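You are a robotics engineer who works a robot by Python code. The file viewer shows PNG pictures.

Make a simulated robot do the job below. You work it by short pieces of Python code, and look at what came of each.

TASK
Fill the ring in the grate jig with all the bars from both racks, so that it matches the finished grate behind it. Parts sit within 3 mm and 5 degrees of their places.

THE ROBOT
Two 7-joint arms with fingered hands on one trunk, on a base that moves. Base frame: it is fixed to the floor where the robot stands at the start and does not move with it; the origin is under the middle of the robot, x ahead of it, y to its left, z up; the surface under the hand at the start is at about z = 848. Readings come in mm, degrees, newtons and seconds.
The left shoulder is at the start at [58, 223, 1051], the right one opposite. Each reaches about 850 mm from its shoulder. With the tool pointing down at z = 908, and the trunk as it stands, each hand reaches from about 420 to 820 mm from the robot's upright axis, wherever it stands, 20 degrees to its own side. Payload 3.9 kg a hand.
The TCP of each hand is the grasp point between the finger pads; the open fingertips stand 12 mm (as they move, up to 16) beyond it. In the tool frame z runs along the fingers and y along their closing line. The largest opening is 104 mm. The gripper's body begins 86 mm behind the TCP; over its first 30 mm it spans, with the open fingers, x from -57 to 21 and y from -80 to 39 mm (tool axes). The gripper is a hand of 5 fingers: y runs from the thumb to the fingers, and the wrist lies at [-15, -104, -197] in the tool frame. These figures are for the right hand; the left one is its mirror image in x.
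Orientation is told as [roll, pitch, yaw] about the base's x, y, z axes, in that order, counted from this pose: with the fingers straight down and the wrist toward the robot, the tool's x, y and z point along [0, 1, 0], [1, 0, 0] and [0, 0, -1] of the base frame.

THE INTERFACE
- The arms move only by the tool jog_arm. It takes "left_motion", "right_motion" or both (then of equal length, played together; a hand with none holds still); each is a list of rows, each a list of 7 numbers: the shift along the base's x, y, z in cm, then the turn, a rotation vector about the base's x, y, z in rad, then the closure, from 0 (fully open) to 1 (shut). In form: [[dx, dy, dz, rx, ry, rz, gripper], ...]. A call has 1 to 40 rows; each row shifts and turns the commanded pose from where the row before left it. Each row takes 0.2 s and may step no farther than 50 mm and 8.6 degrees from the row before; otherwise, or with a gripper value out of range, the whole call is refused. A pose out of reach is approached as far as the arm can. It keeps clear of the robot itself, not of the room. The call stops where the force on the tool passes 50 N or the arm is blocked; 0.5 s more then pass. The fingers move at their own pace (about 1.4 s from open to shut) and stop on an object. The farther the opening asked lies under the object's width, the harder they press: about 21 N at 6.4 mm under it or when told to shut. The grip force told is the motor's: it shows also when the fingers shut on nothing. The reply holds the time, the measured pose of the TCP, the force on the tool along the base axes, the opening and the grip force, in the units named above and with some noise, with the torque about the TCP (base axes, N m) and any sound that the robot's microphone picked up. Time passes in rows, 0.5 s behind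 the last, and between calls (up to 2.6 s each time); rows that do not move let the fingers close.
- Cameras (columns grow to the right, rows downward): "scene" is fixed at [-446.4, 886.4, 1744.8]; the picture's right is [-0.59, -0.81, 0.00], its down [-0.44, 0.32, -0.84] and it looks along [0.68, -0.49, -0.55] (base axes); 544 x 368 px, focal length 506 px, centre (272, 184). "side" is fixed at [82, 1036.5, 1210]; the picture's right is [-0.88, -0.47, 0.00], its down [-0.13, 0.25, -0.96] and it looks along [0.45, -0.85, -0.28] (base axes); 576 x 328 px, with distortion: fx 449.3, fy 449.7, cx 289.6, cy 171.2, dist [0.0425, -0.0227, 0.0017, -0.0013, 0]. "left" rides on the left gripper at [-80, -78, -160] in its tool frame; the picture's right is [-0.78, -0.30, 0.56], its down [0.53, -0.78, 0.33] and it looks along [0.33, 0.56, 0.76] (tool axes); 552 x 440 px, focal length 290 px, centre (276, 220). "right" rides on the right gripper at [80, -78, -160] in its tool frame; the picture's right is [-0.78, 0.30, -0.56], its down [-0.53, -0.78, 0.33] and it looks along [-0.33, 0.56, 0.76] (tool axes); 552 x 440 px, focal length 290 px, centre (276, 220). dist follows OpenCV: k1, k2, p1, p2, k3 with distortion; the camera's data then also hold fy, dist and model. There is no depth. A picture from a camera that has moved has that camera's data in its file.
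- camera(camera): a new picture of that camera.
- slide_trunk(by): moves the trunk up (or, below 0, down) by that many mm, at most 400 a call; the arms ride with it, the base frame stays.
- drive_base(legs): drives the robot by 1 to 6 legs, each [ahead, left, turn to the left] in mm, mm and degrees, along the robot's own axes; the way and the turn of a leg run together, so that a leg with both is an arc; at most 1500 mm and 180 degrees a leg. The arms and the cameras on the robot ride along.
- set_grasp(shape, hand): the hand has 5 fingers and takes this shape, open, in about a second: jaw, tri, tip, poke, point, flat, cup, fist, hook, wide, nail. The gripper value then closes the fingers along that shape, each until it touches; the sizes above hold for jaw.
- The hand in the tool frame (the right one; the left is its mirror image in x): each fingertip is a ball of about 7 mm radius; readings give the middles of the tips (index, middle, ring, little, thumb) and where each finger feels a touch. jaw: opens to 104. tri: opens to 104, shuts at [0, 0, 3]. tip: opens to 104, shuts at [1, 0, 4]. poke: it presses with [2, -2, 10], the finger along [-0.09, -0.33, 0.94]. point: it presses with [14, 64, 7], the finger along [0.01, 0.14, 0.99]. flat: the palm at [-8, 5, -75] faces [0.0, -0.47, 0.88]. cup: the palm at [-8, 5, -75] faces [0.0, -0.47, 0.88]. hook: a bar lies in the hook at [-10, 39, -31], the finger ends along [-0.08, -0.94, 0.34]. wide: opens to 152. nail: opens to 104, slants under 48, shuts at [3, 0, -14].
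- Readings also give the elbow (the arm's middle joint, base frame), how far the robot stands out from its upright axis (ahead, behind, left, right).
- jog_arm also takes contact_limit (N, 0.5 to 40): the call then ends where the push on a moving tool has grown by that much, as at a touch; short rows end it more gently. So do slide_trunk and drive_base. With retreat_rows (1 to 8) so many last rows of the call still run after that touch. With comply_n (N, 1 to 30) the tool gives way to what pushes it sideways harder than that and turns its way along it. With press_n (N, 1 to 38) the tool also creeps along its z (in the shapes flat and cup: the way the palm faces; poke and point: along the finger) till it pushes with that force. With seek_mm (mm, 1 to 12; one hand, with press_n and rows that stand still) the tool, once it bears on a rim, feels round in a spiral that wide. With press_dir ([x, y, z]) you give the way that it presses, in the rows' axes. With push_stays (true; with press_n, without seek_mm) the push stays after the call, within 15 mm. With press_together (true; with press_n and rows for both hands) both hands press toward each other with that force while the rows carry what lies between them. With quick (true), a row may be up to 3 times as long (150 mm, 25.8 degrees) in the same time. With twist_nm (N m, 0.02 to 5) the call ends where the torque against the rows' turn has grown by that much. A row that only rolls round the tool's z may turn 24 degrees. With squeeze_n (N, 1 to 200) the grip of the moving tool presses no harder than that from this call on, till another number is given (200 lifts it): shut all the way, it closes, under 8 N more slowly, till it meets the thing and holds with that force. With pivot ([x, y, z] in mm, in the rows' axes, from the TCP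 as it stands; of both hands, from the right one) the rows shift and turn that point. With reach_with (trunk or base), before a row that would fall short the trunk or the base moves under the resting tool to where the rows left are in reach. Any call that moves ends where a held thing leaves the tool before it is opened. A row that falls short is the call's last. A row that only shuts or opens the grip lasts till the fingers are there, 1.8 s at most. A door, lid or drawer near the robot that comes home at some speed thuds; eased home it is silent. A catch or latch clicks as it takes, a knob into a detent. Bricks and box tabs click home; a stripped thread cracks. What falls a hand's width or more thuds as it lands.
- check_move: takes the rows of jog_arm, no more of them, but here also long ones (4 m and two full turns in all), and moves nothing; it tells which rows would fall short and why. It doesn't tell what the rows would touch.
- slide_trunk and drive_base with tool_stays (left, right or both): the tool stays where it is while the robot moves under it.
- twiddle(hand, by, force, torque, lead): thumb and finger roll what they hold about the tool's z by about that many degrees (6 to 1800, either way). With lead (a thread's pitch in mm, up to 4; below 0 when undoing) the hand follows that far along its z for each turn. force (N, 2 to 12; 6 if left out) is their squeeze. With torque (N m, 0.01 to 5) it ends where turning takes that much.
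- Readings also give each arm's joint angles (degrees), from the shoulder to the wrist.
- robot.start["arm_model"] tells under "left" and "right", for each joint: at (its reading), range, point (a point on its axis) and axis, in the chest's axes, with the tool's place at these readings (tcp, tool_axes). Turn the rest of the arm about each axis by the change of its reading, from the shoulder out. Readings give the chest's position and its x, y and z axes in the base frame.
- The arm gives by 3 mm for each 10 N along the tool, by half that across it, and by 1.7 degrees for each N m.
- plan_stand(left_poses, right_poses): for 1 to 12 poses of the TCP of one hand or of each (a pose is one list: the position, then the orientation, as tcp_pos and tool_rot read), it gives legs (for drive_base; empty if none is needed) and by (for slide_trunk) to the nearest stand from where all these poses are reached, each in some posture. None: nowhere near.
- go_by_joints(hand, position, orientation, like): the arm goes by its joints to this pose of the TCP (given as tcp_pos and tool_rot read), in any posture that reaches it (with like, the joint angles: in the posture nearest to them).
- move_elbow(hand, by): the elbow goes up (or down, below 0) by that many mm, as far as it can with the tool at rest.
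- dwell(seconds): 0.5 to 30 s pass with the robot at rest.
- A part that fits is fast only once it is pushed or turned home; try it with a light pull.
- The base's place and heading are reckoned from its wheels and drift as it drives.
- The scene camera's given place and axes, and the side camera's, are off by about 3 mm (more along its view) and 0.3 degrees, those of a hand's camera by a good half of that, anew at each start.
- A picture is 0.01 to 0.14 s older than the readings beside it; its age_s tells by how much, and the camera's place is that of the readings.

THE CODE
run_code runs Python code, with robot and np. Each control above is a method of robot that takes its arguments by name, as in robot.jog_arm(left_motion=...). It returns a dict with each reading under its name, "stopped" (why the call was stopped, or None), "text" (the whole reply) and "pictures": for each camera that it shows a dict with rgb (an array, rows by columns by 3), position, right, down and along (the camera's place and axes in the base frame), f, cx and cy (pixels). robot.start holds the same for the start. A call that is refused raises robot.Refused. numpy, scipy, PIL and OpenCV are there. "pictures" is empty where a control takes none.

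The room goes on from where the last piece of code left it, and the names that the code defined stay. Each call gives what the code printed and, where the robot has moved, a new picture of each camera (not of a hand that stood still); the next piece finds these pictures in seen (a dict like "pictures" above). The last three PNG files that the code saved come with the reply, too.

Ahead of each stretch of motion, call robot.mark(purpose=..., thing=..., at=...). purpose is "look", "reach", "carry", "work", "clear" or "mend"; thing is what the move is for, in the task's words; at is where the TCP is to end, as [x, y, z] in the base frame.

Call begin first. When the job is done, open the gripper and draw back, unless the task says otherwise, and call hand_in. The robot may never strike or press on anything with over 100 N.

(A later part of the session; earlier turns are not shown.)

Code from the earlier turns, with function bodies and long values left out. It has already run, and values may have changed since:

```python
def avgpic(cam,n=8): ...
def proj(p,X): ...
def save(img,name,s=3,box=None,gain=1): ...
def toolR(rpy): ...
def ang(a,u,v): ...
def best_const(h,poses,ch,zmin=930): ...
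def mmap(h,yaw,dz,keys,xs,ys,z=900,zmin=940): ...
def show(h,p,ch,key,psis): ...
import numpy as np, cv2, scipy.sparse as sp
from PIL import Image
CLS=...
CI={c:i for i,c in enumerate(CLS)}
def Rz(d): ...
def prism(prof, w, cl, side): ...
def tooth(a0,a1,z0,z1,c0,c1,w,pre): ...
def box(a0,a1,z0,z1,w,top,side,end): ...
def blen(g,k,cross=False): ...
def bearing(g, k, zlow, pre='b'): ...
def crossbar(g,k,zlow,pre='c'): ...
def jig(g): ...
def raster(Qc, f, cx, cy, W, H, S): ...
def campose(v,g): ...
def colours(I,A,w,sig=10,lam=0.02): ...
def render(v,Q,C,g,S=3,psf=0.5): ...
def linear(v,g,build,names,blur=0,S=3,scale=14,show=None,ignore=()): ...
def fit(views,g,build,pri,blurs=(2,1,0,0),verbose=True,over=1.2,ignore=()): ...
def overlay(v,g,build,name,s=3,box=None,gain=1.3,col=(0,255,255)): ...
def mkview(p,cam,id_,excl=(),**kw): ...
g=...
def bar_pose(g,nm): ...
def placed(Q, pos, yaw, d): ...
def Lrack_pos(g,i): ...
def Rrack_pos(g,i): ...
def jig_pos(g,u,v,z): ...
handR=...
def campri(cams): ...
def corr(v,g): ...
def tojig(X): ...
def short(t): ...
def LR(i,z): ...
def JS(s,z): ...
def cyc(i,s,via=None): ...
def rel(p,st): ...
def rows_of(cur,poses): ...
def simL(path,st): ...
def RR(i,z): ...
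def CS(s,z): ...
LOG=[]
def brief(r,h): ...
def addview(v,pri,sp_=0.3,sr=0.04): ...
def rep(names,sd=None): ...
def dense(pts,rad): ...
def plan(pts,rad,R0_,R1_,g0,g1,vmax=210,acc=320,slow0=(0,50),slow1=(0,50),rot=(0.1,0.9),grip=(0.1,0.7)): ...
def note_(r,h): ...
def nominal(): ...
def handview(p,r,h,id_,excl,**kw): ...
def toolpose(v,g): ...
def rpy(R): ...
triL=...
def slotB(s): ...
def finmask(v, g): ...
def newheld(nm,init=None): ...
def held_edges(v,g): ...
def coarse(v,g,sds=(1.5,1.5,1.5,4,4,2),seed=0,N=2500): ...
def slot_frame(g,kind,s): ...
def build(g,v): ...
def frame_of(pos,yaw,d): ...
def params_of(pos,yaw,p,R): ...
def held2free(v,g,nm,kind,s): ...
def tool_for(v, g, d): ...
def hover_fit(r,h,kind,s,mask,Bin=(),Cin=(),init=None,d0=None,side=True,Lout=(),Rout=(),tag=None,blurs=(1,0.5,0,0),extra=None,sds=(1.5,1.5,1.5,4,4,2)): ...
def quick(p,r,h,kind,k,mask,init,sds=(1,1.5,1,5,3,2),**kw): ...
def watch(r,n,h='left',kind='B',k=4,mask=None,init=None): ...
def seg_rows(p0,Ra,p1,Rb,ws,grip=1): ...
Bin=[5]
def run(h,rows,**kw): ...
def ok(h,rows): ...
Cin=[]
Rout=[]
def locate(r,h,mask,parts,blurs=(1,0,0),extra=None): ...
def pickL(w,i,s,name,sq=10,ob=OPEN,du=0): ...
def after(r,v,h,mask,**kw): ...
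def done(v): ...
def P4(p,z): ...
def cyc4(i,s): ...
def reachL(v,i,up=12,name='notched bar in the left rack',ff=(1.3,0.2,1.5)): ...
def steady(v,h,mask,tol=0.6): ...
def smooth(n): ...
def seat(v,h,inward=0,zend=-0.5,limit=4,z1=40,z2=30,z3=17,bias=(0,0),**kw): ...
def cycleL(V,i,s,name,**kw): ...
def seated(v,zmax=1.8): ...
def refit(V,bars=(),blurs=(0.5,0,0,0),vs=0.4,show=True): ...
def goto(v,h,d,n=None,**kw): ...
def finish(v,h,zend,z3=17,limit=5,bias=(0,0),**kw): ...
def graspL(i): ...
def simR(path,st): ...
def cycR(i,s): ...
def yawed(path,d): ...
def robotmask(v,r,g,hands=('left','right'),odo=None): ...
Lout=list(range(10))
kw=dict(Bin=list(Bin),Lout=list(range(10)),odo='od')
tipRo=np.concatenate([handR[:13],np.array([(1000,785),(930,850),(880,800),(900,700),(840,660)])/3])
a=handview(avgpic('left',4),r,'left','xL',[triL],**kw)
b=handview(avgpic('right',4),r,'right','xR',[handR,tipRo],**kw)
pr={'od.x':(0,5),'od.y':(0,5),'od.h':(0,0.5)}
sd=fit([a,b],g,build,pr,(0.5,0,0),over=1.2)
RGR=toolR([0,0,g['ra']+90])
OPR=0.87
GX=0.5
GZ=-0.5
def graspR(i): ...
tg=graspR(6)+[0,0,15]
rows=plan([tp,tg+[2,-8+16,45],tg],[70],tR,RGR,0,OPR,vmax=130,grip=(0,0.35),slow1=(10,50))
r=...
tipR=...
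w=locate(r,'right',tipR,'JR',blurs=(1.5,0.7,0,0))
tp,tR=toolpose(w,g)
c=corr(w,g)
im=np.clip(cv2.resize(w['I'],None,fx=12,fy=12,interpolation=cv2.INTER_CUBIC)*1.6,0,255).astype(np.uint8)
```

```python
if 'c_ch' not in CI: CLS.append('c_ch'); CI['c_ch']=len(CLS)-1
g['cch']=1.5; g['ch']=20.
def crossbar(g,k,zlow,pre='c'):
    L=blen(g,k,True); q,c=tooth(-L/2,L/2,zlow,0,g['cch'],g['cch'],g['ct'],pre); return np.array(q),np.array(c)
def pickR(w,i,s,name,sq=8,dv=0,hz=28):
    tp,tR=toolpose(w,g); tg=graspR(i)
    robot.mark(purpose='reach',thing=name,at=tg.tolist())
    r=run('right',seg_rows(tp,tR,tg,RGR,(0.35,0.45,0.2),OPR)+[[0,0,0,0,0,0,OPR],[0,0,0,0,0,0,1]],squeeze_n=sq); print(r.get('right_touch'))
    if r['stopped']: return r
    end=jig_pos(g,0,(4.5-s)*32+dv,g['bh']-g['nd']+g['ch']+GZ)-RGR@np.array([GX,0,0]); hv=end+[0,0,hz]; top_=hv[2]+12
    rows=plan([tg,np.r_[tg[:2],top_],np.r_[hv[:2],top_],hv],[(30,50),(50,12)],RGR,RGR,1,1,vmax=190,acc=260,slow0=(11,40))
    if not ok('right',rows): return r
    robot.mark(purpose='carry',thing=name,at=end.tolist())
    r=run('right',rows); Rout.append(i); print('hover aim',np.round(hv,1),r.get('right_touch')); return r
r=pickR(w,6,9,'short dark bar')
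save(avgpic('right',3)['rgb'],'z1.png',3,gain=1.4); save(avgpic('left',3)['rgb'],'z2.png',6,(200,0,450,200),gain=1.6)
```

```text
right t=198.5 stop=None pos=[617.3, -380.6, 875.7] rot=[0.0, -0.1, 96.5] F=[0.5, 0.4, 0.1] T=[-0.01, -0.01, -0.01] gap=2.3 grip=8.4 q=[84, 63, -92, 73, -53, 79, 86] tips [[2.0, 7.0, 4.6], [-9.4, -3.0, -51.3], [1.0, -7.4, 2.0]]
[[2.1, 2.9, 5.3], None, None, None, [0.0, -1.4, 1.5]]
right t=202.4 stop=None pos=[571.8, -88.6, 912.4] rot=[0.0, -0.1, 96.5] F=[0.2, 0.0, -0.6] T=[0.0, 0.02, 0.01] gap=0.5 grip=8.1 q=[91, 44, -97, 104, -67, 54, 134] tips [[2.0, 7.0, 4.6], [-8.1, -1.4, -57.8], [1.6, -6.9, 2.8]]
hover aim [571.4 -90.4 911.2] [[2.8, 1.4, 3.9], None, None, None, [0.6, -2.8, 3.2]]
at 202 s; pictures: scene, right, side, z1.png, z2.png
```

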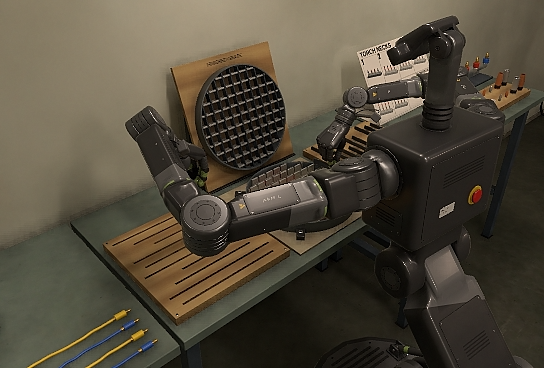

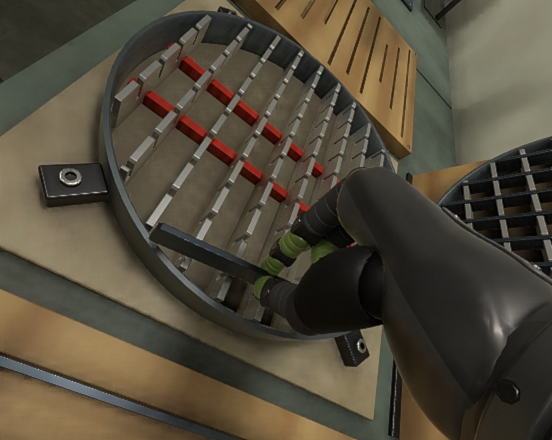

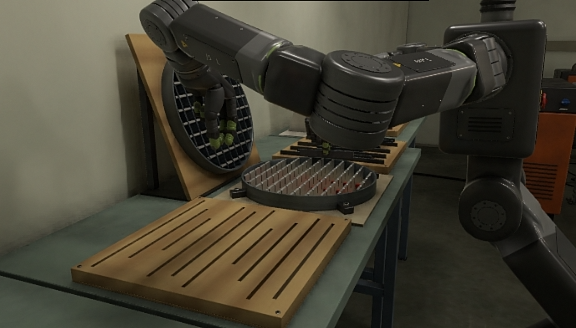

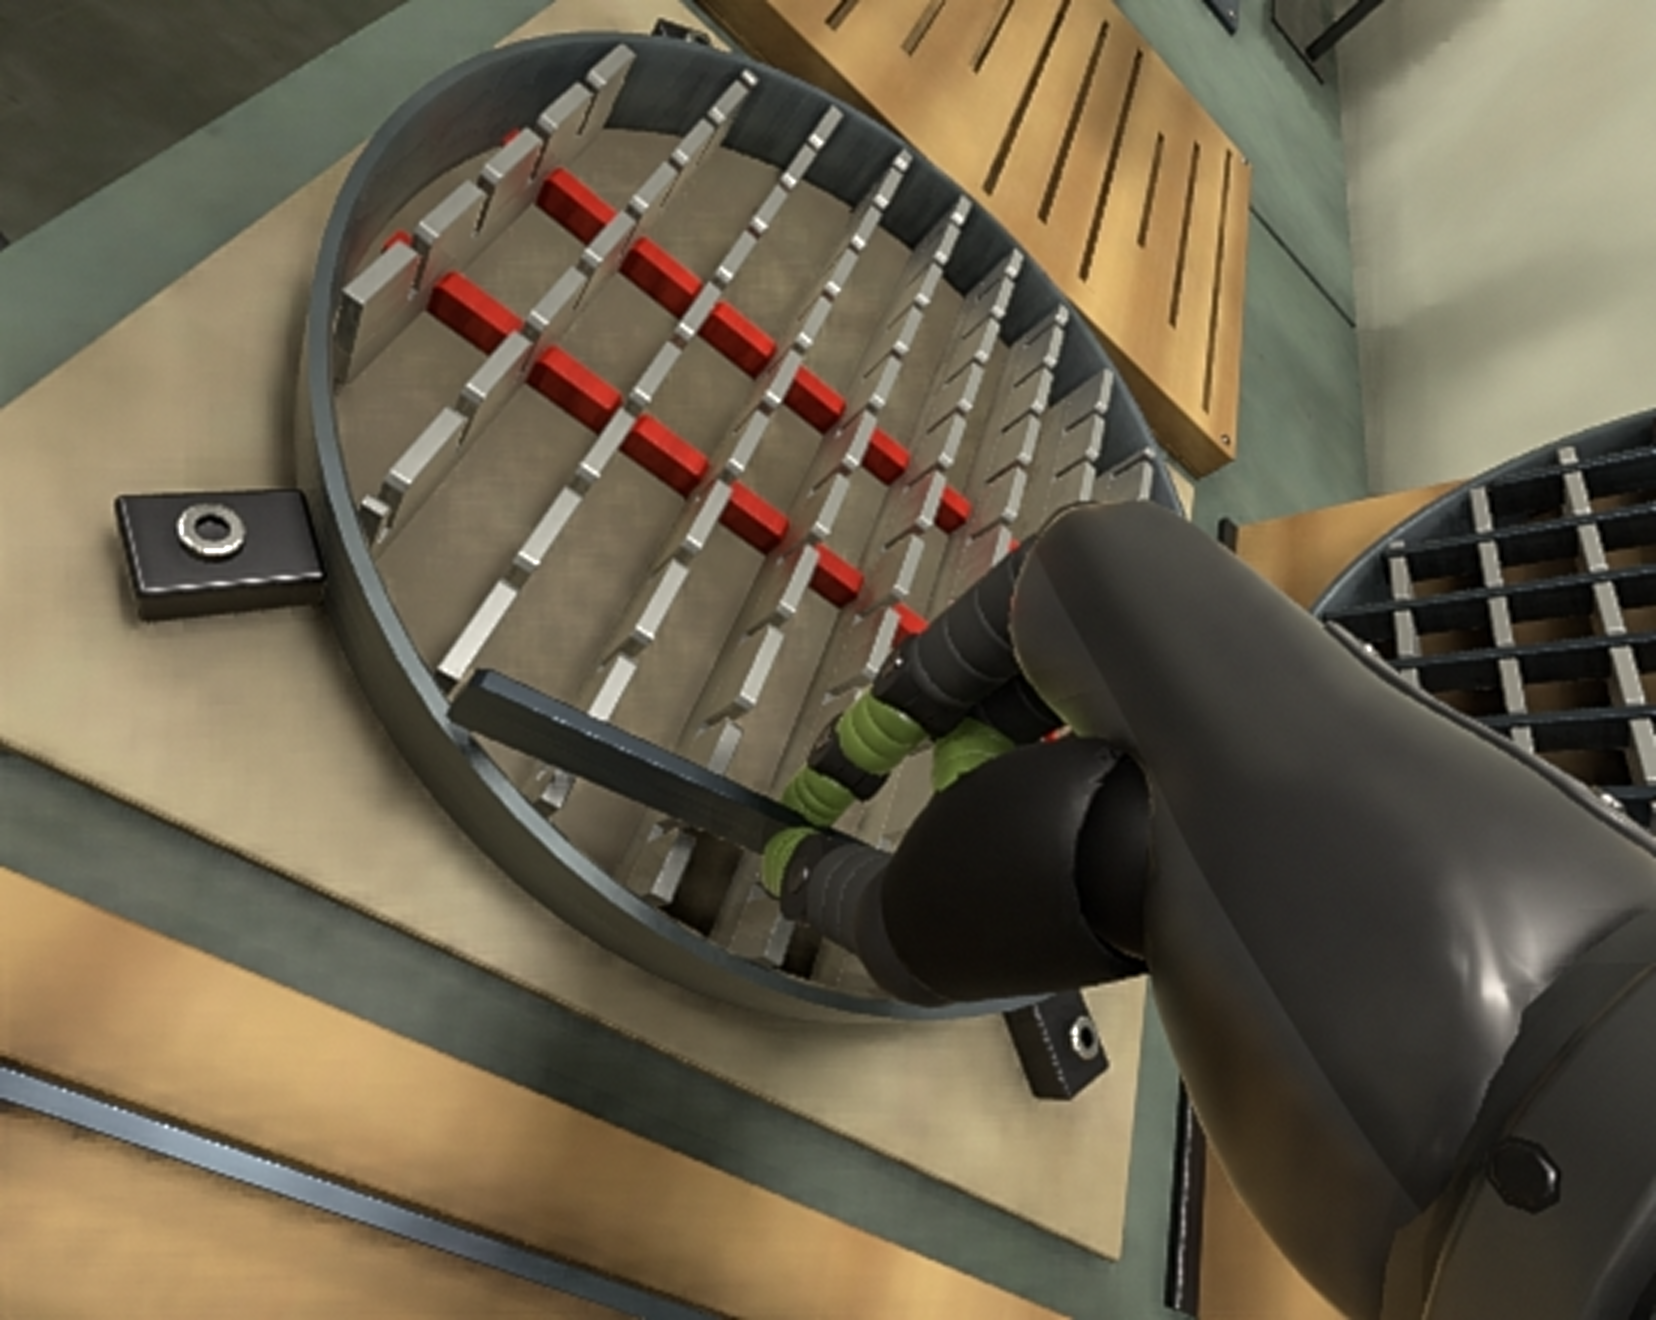

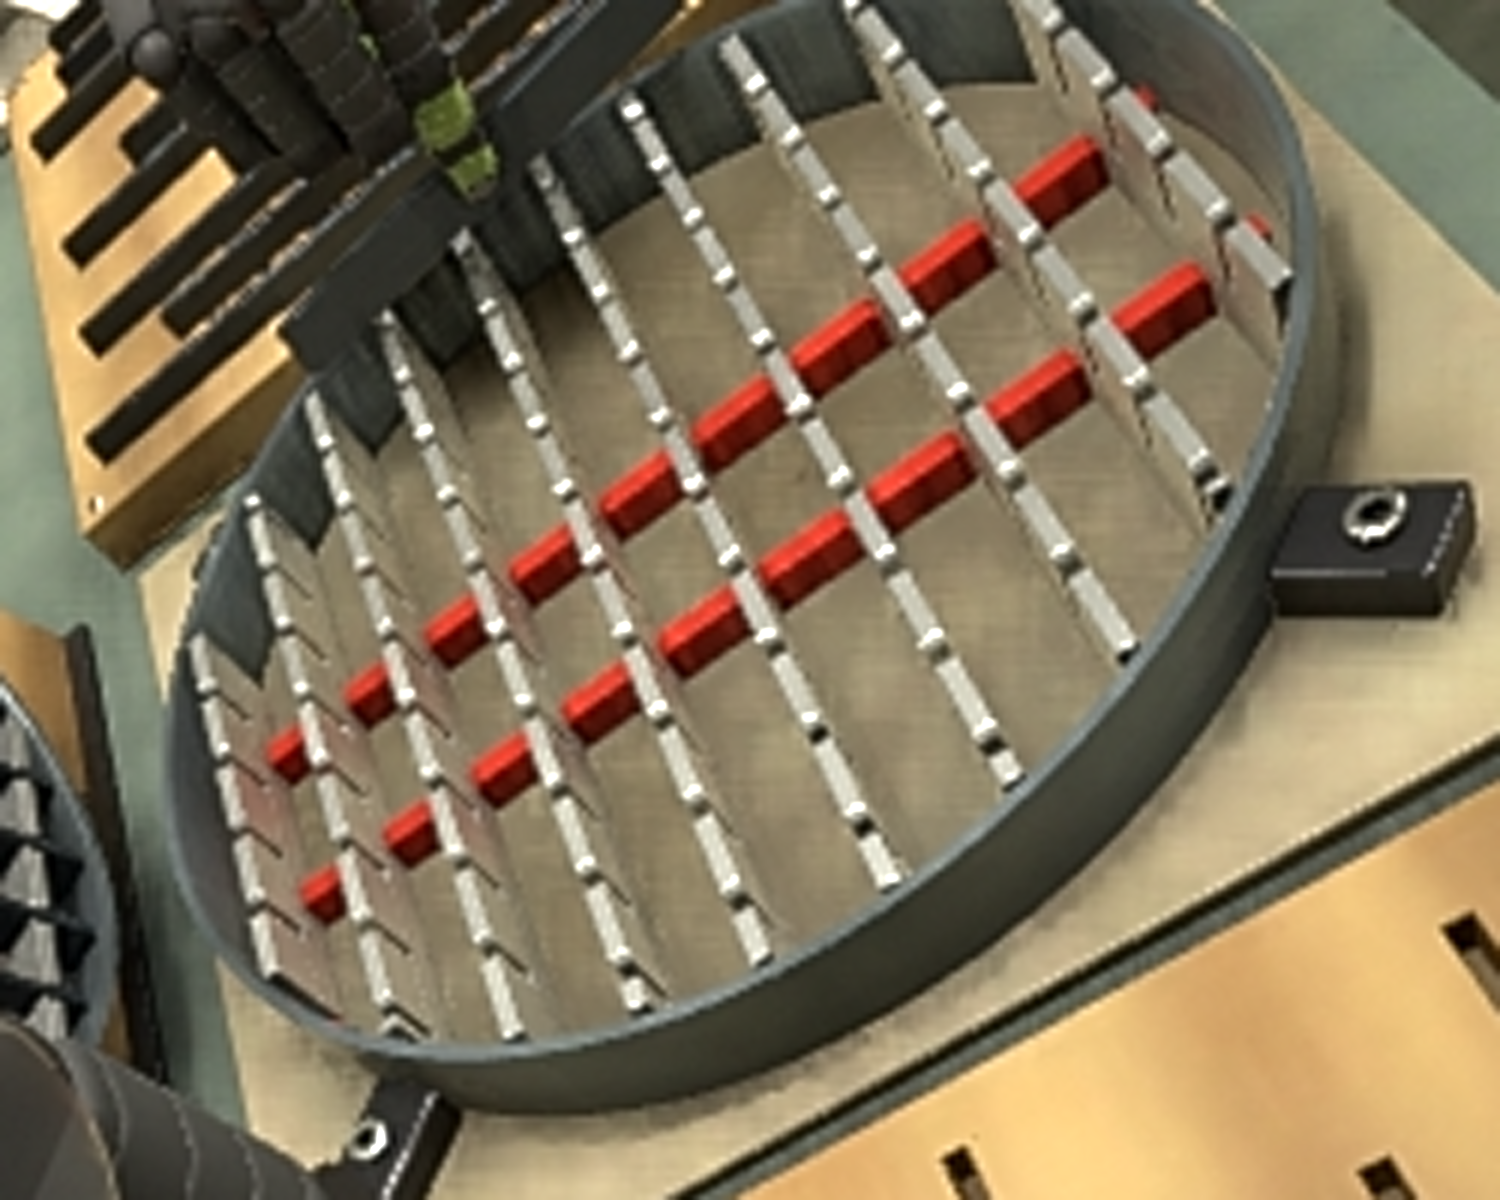

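```python
tipRc=np.array([(1656,830),(1340,605),(1130,485),(1040,500),(960,580),(870,660),(800,740),(765,795),(750,850),(752,900),(790,940),(850,985),(930,1025),(1140,1000),(1290,1320),(1656,1320)])/3
def fitC(r,s,init,sds=(1,1.2,1,5,5,2.5),blurs=(0.7,0,0),extra_pr=None,d0=None,bv=False,pics=True):
    tag='v%d'%len(LOG); nm='FC%d'%s; k=min(s,9-s); kw=dict(Bin=list(Bin),Cin=list(Cin),Lout=list(Lout),Rout=list(Rout))
    v=handview(avgpic('right',3),r,'right',tag,[tipRc],**kw); finmask(v,g); robotmask(v,r,g,['left']); pr={}; addview(v,pr,1.0,0.2)
    l=handview(avgpic('left',3),r,'left',tag+'l',[triL],**kw); finmask(l,g); robotmask(l,r,g,['right']); addview(l,pr,1.0,0.2)
    w=mkview(avgpic('side',4),'side',tag+'s',**kw); finmask(w,g); robotmask(w,r,g)
    fit([v,l],g,build,pr,(1.2,0.5),over=1.15,verbose=False)
    if d0 is None:
        v['held']=('H','C',k); newheld('H',init); print('coarse',coarse(v,g,sds)); held2free(v,g,nm,'C',s)
    else:
        v['free']=(nm,'C',s)
        for a,x in zip('uvzarp',d0): g[nm+'_'+a]=float(x)
    l['free']=w['free']=v['free']; V=[v,l,w]
    for a in 'uvzarp': pr[nm+'_'+a]=(g[nm+'_'+a],3)
    if bv:
        for b_ in range(10): pr['B%d_v'%b_]=(g['B%d_v'%b_],0.4)
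    pr.update(extra_pr or {})
    sd=fit(V,g,build,pr,blurs,over=1.2); rep([n for n in pr if n.startswith(nm)]+list(extra_pr or {}),sd)
    if bv: print('Bv',[round(g['B%d_v'%b_],2) for b_ in range(10)])
    tp_,tR_=toolpose(v,g); p,R=frame_of(*slot_frame(g,'C',s),bar_pose(g,nm)); F=tR_@np.diag([1,-1,-1.])
    v['inhand']=params_of(np.zeros(3),0,F.T@(p-tp_),F.T@R); print('tool',np.round(tp_,1),np.round(rpy(tR_),2),'in hand',np.round(v['inhand'],2))
    if pics: overlay(v,g,build,'o1.png',3,(0,0,450,440),gain=1.6); overlay(l,g,build,'o2.png',5,(200,0,460,210),gain=1.8)
    return V
V=fitC(r,9,dict(u=0,v=0,z=0.5,a=3,r=4,p=0),blurs=(1,0.5,0,0,0),extra_pr={'ch':(20,1.5),'cch':(1.5,1)},bv=True)
```

```text
coarse (array([-0.45,  2.58,  0.49,  5.82,  2.82,  1.03]), 0.294)
1 [7.6, 8.2, 7.9] max step 0.93 FC9_p
0.5 [7.0, 8.1, 7.4] max step 0.92 FC9_r
0 [6.0, 6.9, 6.6] max step 0.61 FC9_r
0 [6.0, 6.8, 6.6] max step 0.16 FC9_r
0 [6.0, 6.8, 6.6] max step 0.17 FC9_p
FC9_u -1.41±0.21, FC9_v -1.21±0.16, FC9_z 29.44±0.39, FC9_a 6.96±0.21, FC9_r -3.66±0.69, FC9_p 0.81±0.32, ch 19.53±0.44, cch 1.63±0.30
Bv [0.77, 0.18, 1.12, -0.1, 0.26, 0.92, 0.53, 0.06, 0.02, 1.07]
tool [571.6 -88.6 912. ] [ 5.000e-02 -2.000e-02  9.645e+01] in hand [-0.29  2.03  0.63  6.75  3.68 -0.76]
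at 202 s; pictures: o1.png, o2.png
```

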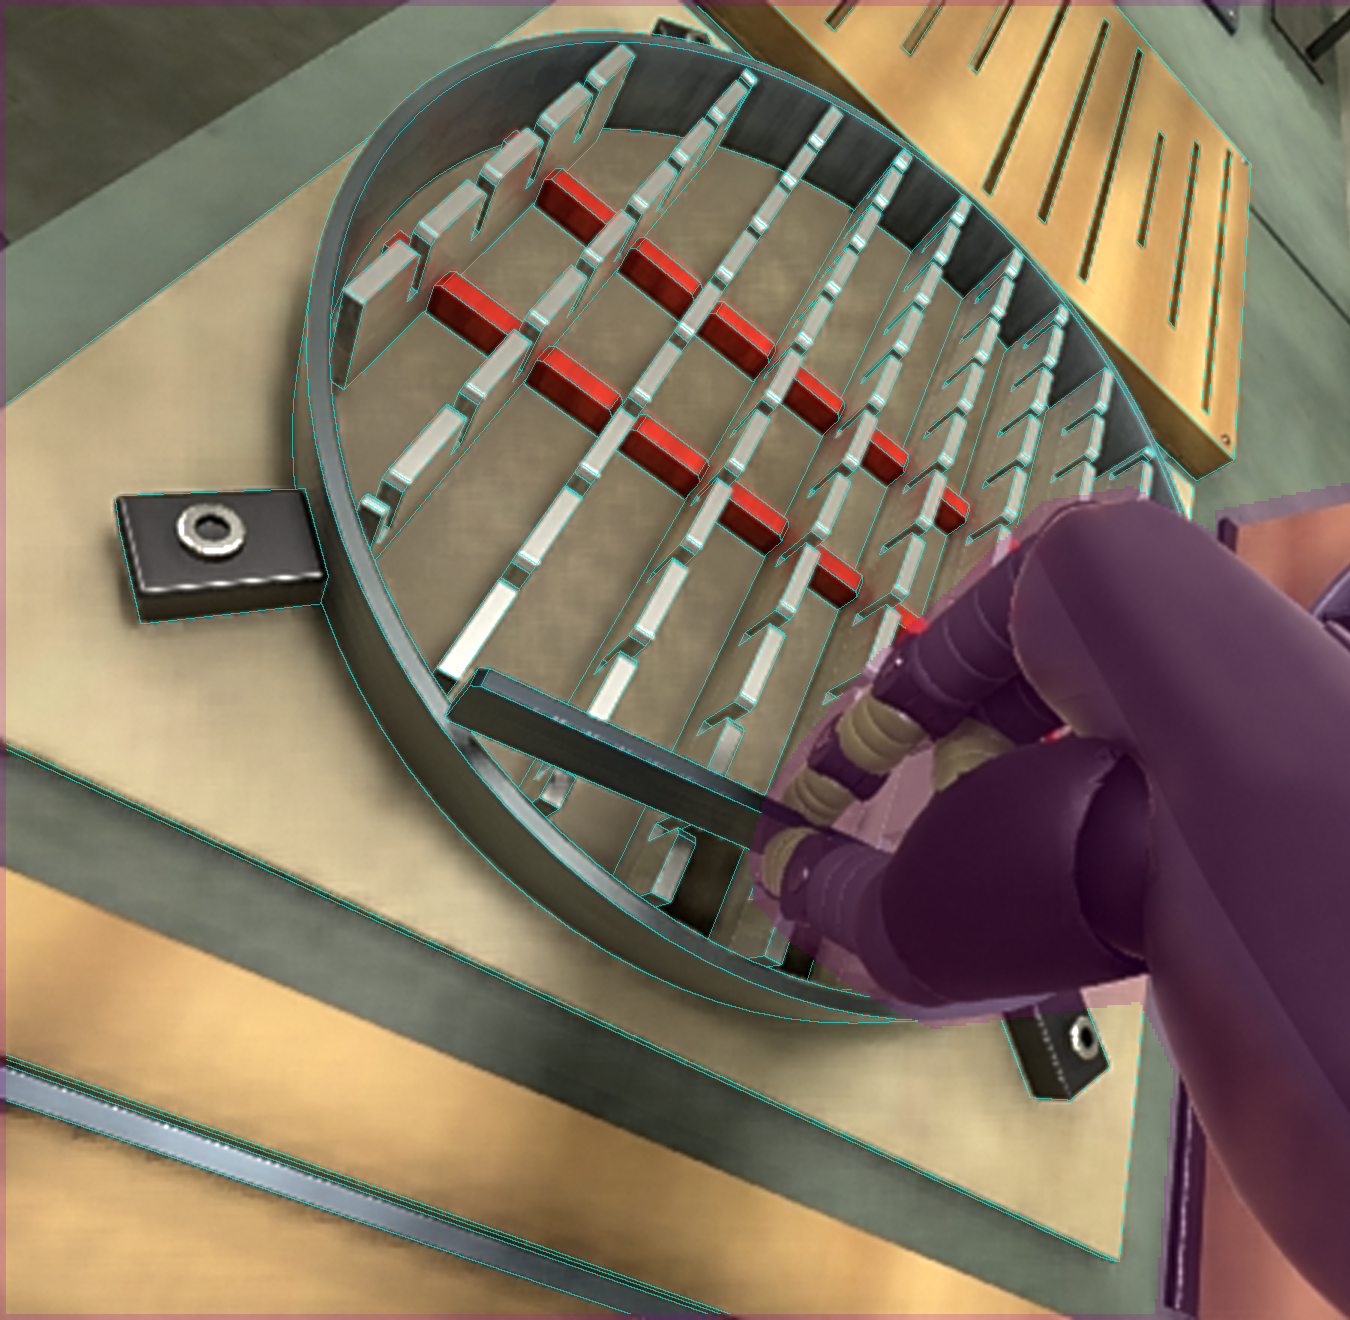

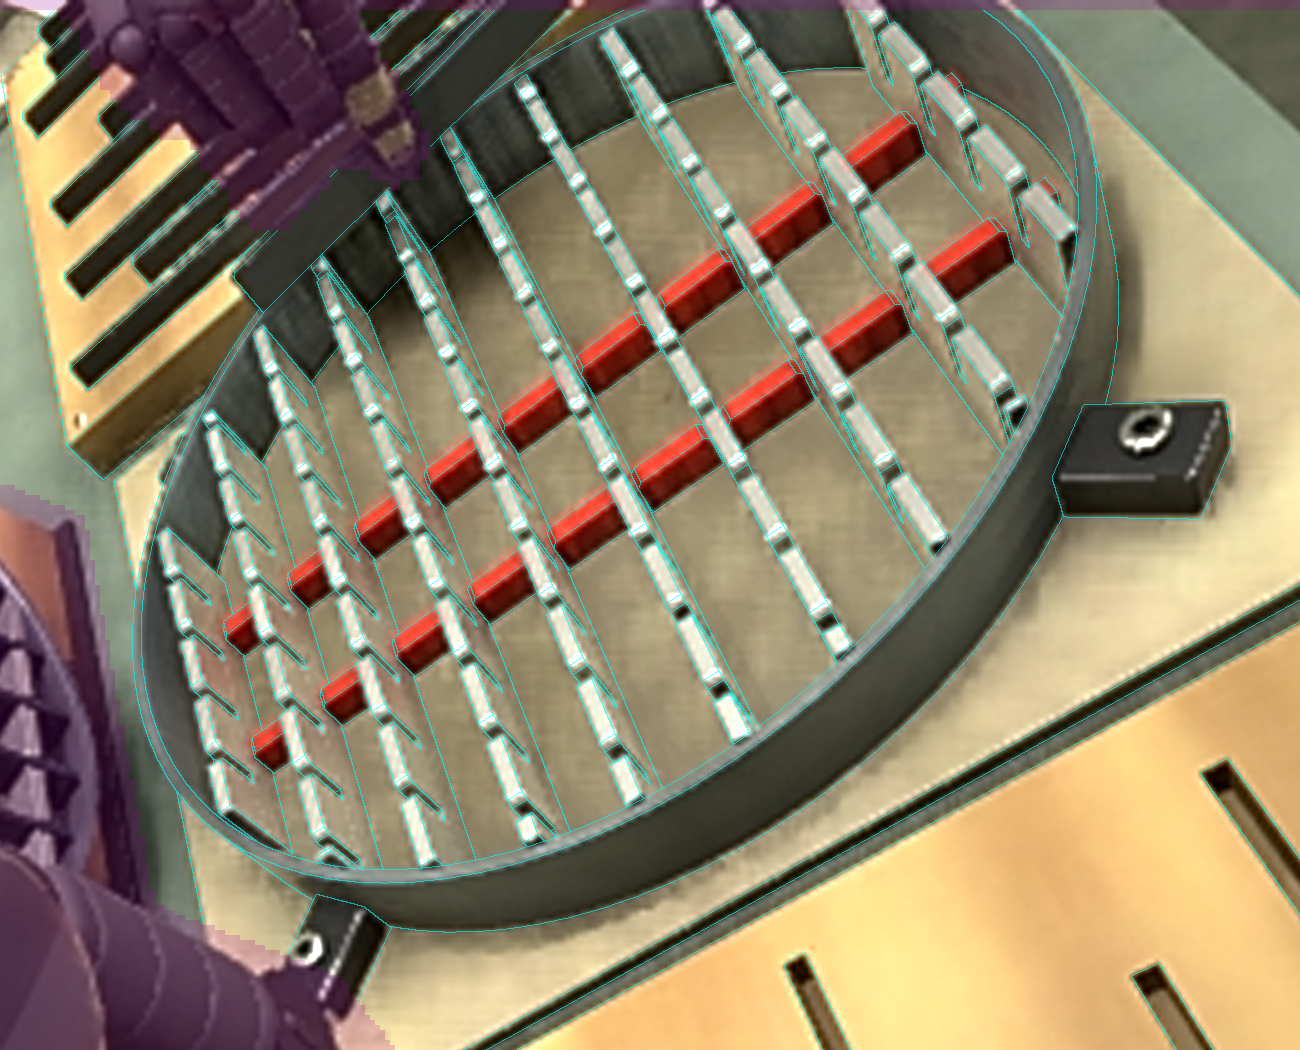

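```python
g.update(ch=19.8,cch=1.6)
r=goto(V[0],'right',[-0.5,0,23,0,0,0],n=7)
V=fitC(r,9,dict(zip('uvzarp',V[0]['inhand'])),sds=(0.6,0.6,0.6,2.5,2,1.2))
```

```text
right t=204.2 stop=None pos=[572.9, -92.0, 904.6] rot=[-0.6, -3.5, 89.5] F=[0.8, -0.3, -0.9] T=[0.01, 0.0, -0.05] gap=0.5 grip=8.0 q=[90, 47, -97, 107, -70, 47, 139] tips [[2.0, 7.0, 4.6], [-8.1, -1.4, -57.8], [1.6, -6.9, 2.8]]
coarse (array([-0.3 ,  2.5 ,  0.61,  6.25,  2.74,  0.56]), 0.306)
0.7 [7.7, 8.4, 7.7] max step 0.60 FC9_z
0 [6.2, 7.0, 6.5] max step 0.36 v78l.0
0 [6.2, 6.9, 6.5] max step 0.10 v78l.0
FC9_u 0.80±0.19, FC9_v 0.07±0.12, FC9_z 22.01±0.24, FC9_a -0.39±0.20, FC9_r -0.04±0.34, FC9_p -1.05±0.26
tool [573.3 -91.2 905.5] [-0.59 -3.57 89.48] in hand [-0.02  2.17  0.04  6.42  3.51  0.06]
at 204 s; pictures: scene, right, side, o1.png, o2.png
```

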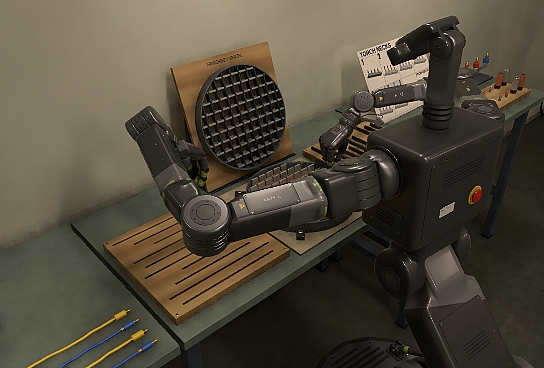

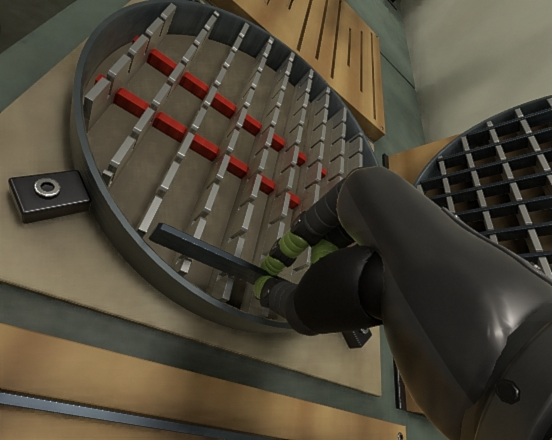

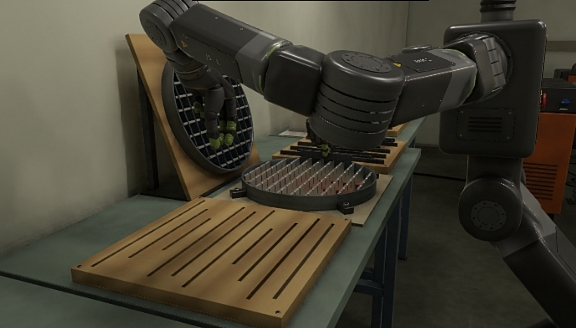

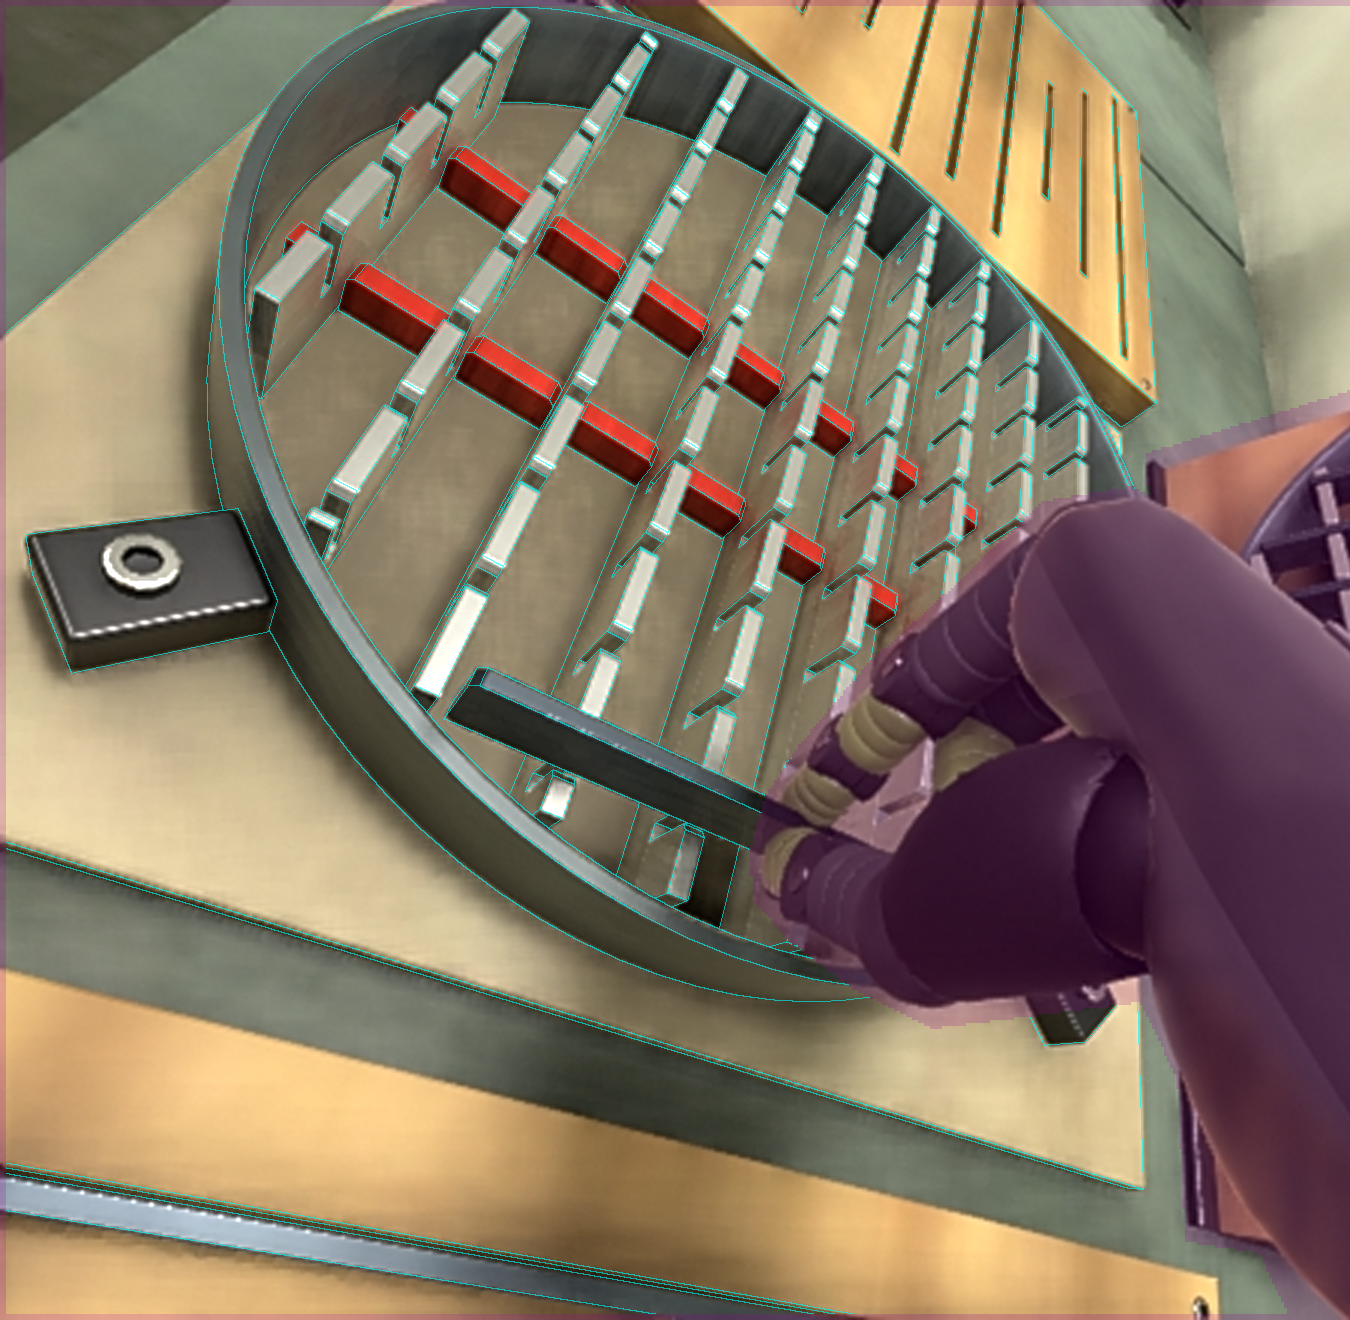

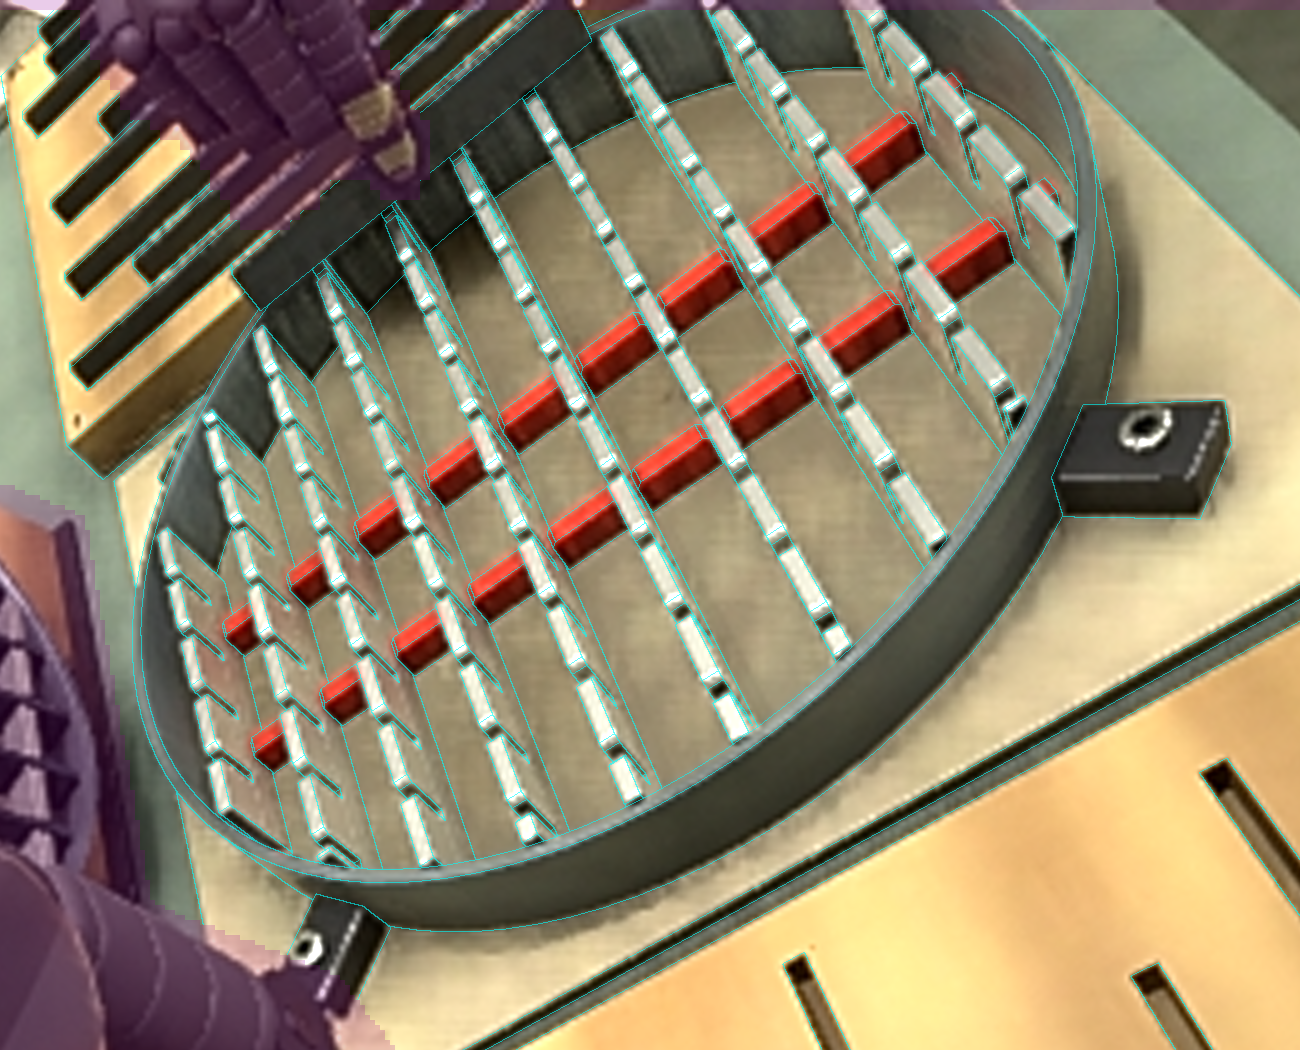

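```python
def sink(v,lat=-0.45,zend=-0.8,limit=6,z1=None,lng=0,**kw):
    tp,tR=toolpose(v,g); z0=g[v['free'][0]+'_z']; z1=z1 or min(z0,22); t1,R1=tool_for(v,g,[lat,lng,z1,0,0,0]); t2,_=tool_for(v,g,[lat,lng,zend,0,0,0])
    rows=seg_rows(tp,tR,t1,R1,smooth(3))+seg_rows(t1,R1,t2,R1,np.array([1.5,2.5,3.5,4.5,4.5,4,2.3])/22.8)
    r=run('right',rows,contact_limit=limit,**kw); print('aim',np.round(t2,1),np.round(rpy(R1),1)); return r
r=sink(V[0],lat=-0.6)
V=fitC(r,9,dict(zip('uvzarp',V[0]['inhand'])),sds=(0.8,0.8,1,2.5,2,3),bv=True)
```

```text
right t=206.7 stop=None pos=[571.9, -90.1, 882.0] rot=[0.4, -3.5, 90.1] F=[-0.2, 1.2, -0.8] T=[0.01, 0.01, 0.0] gap=0.6 grip=8.1 q=[87, 46, -98, 105, -70, 46, 137] tips [[2.0, 7.0, 4.0], [-8.1, -1.4, -57.8], [0.4, -6.9, 2.4]]
aim [573.  -89.8 882.6] [ 0.5 -3.5 89.8]
coarse (array([-0.09,  2.89, -0.19,  4.5 ,  2.44,  2.67]), 0.222)
0.7 [7.5, 8.7, 7.7] max step 0.99 FC9_p
0 [6.0, 7.2, 6.6] max step 1.20 FC9_p
0 [6.0, 7.1, 6.6] max step 0.21 FC9_r
FC9_u -0.30±0.22, FC9_v 0.21±0.14, FC9_z -0.44±0.27, FC9_a -0.51±0.23, FC9_r 0.72±0.64, FC9_p -0.31±0.29
Bv [0.86, 0.06, 0.97, -0.22, 0.32, 0.92, 0.43, 0.17, 0.01, 0.96]
tool [573.5 -90.4 882.9] [ 0.35 -3.48 89.89] in hand [0.28 2.38 0.06 5.84 2.78 0.31]
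at 207 s; pictures: scene, right, side, o1.png, o2.png
```

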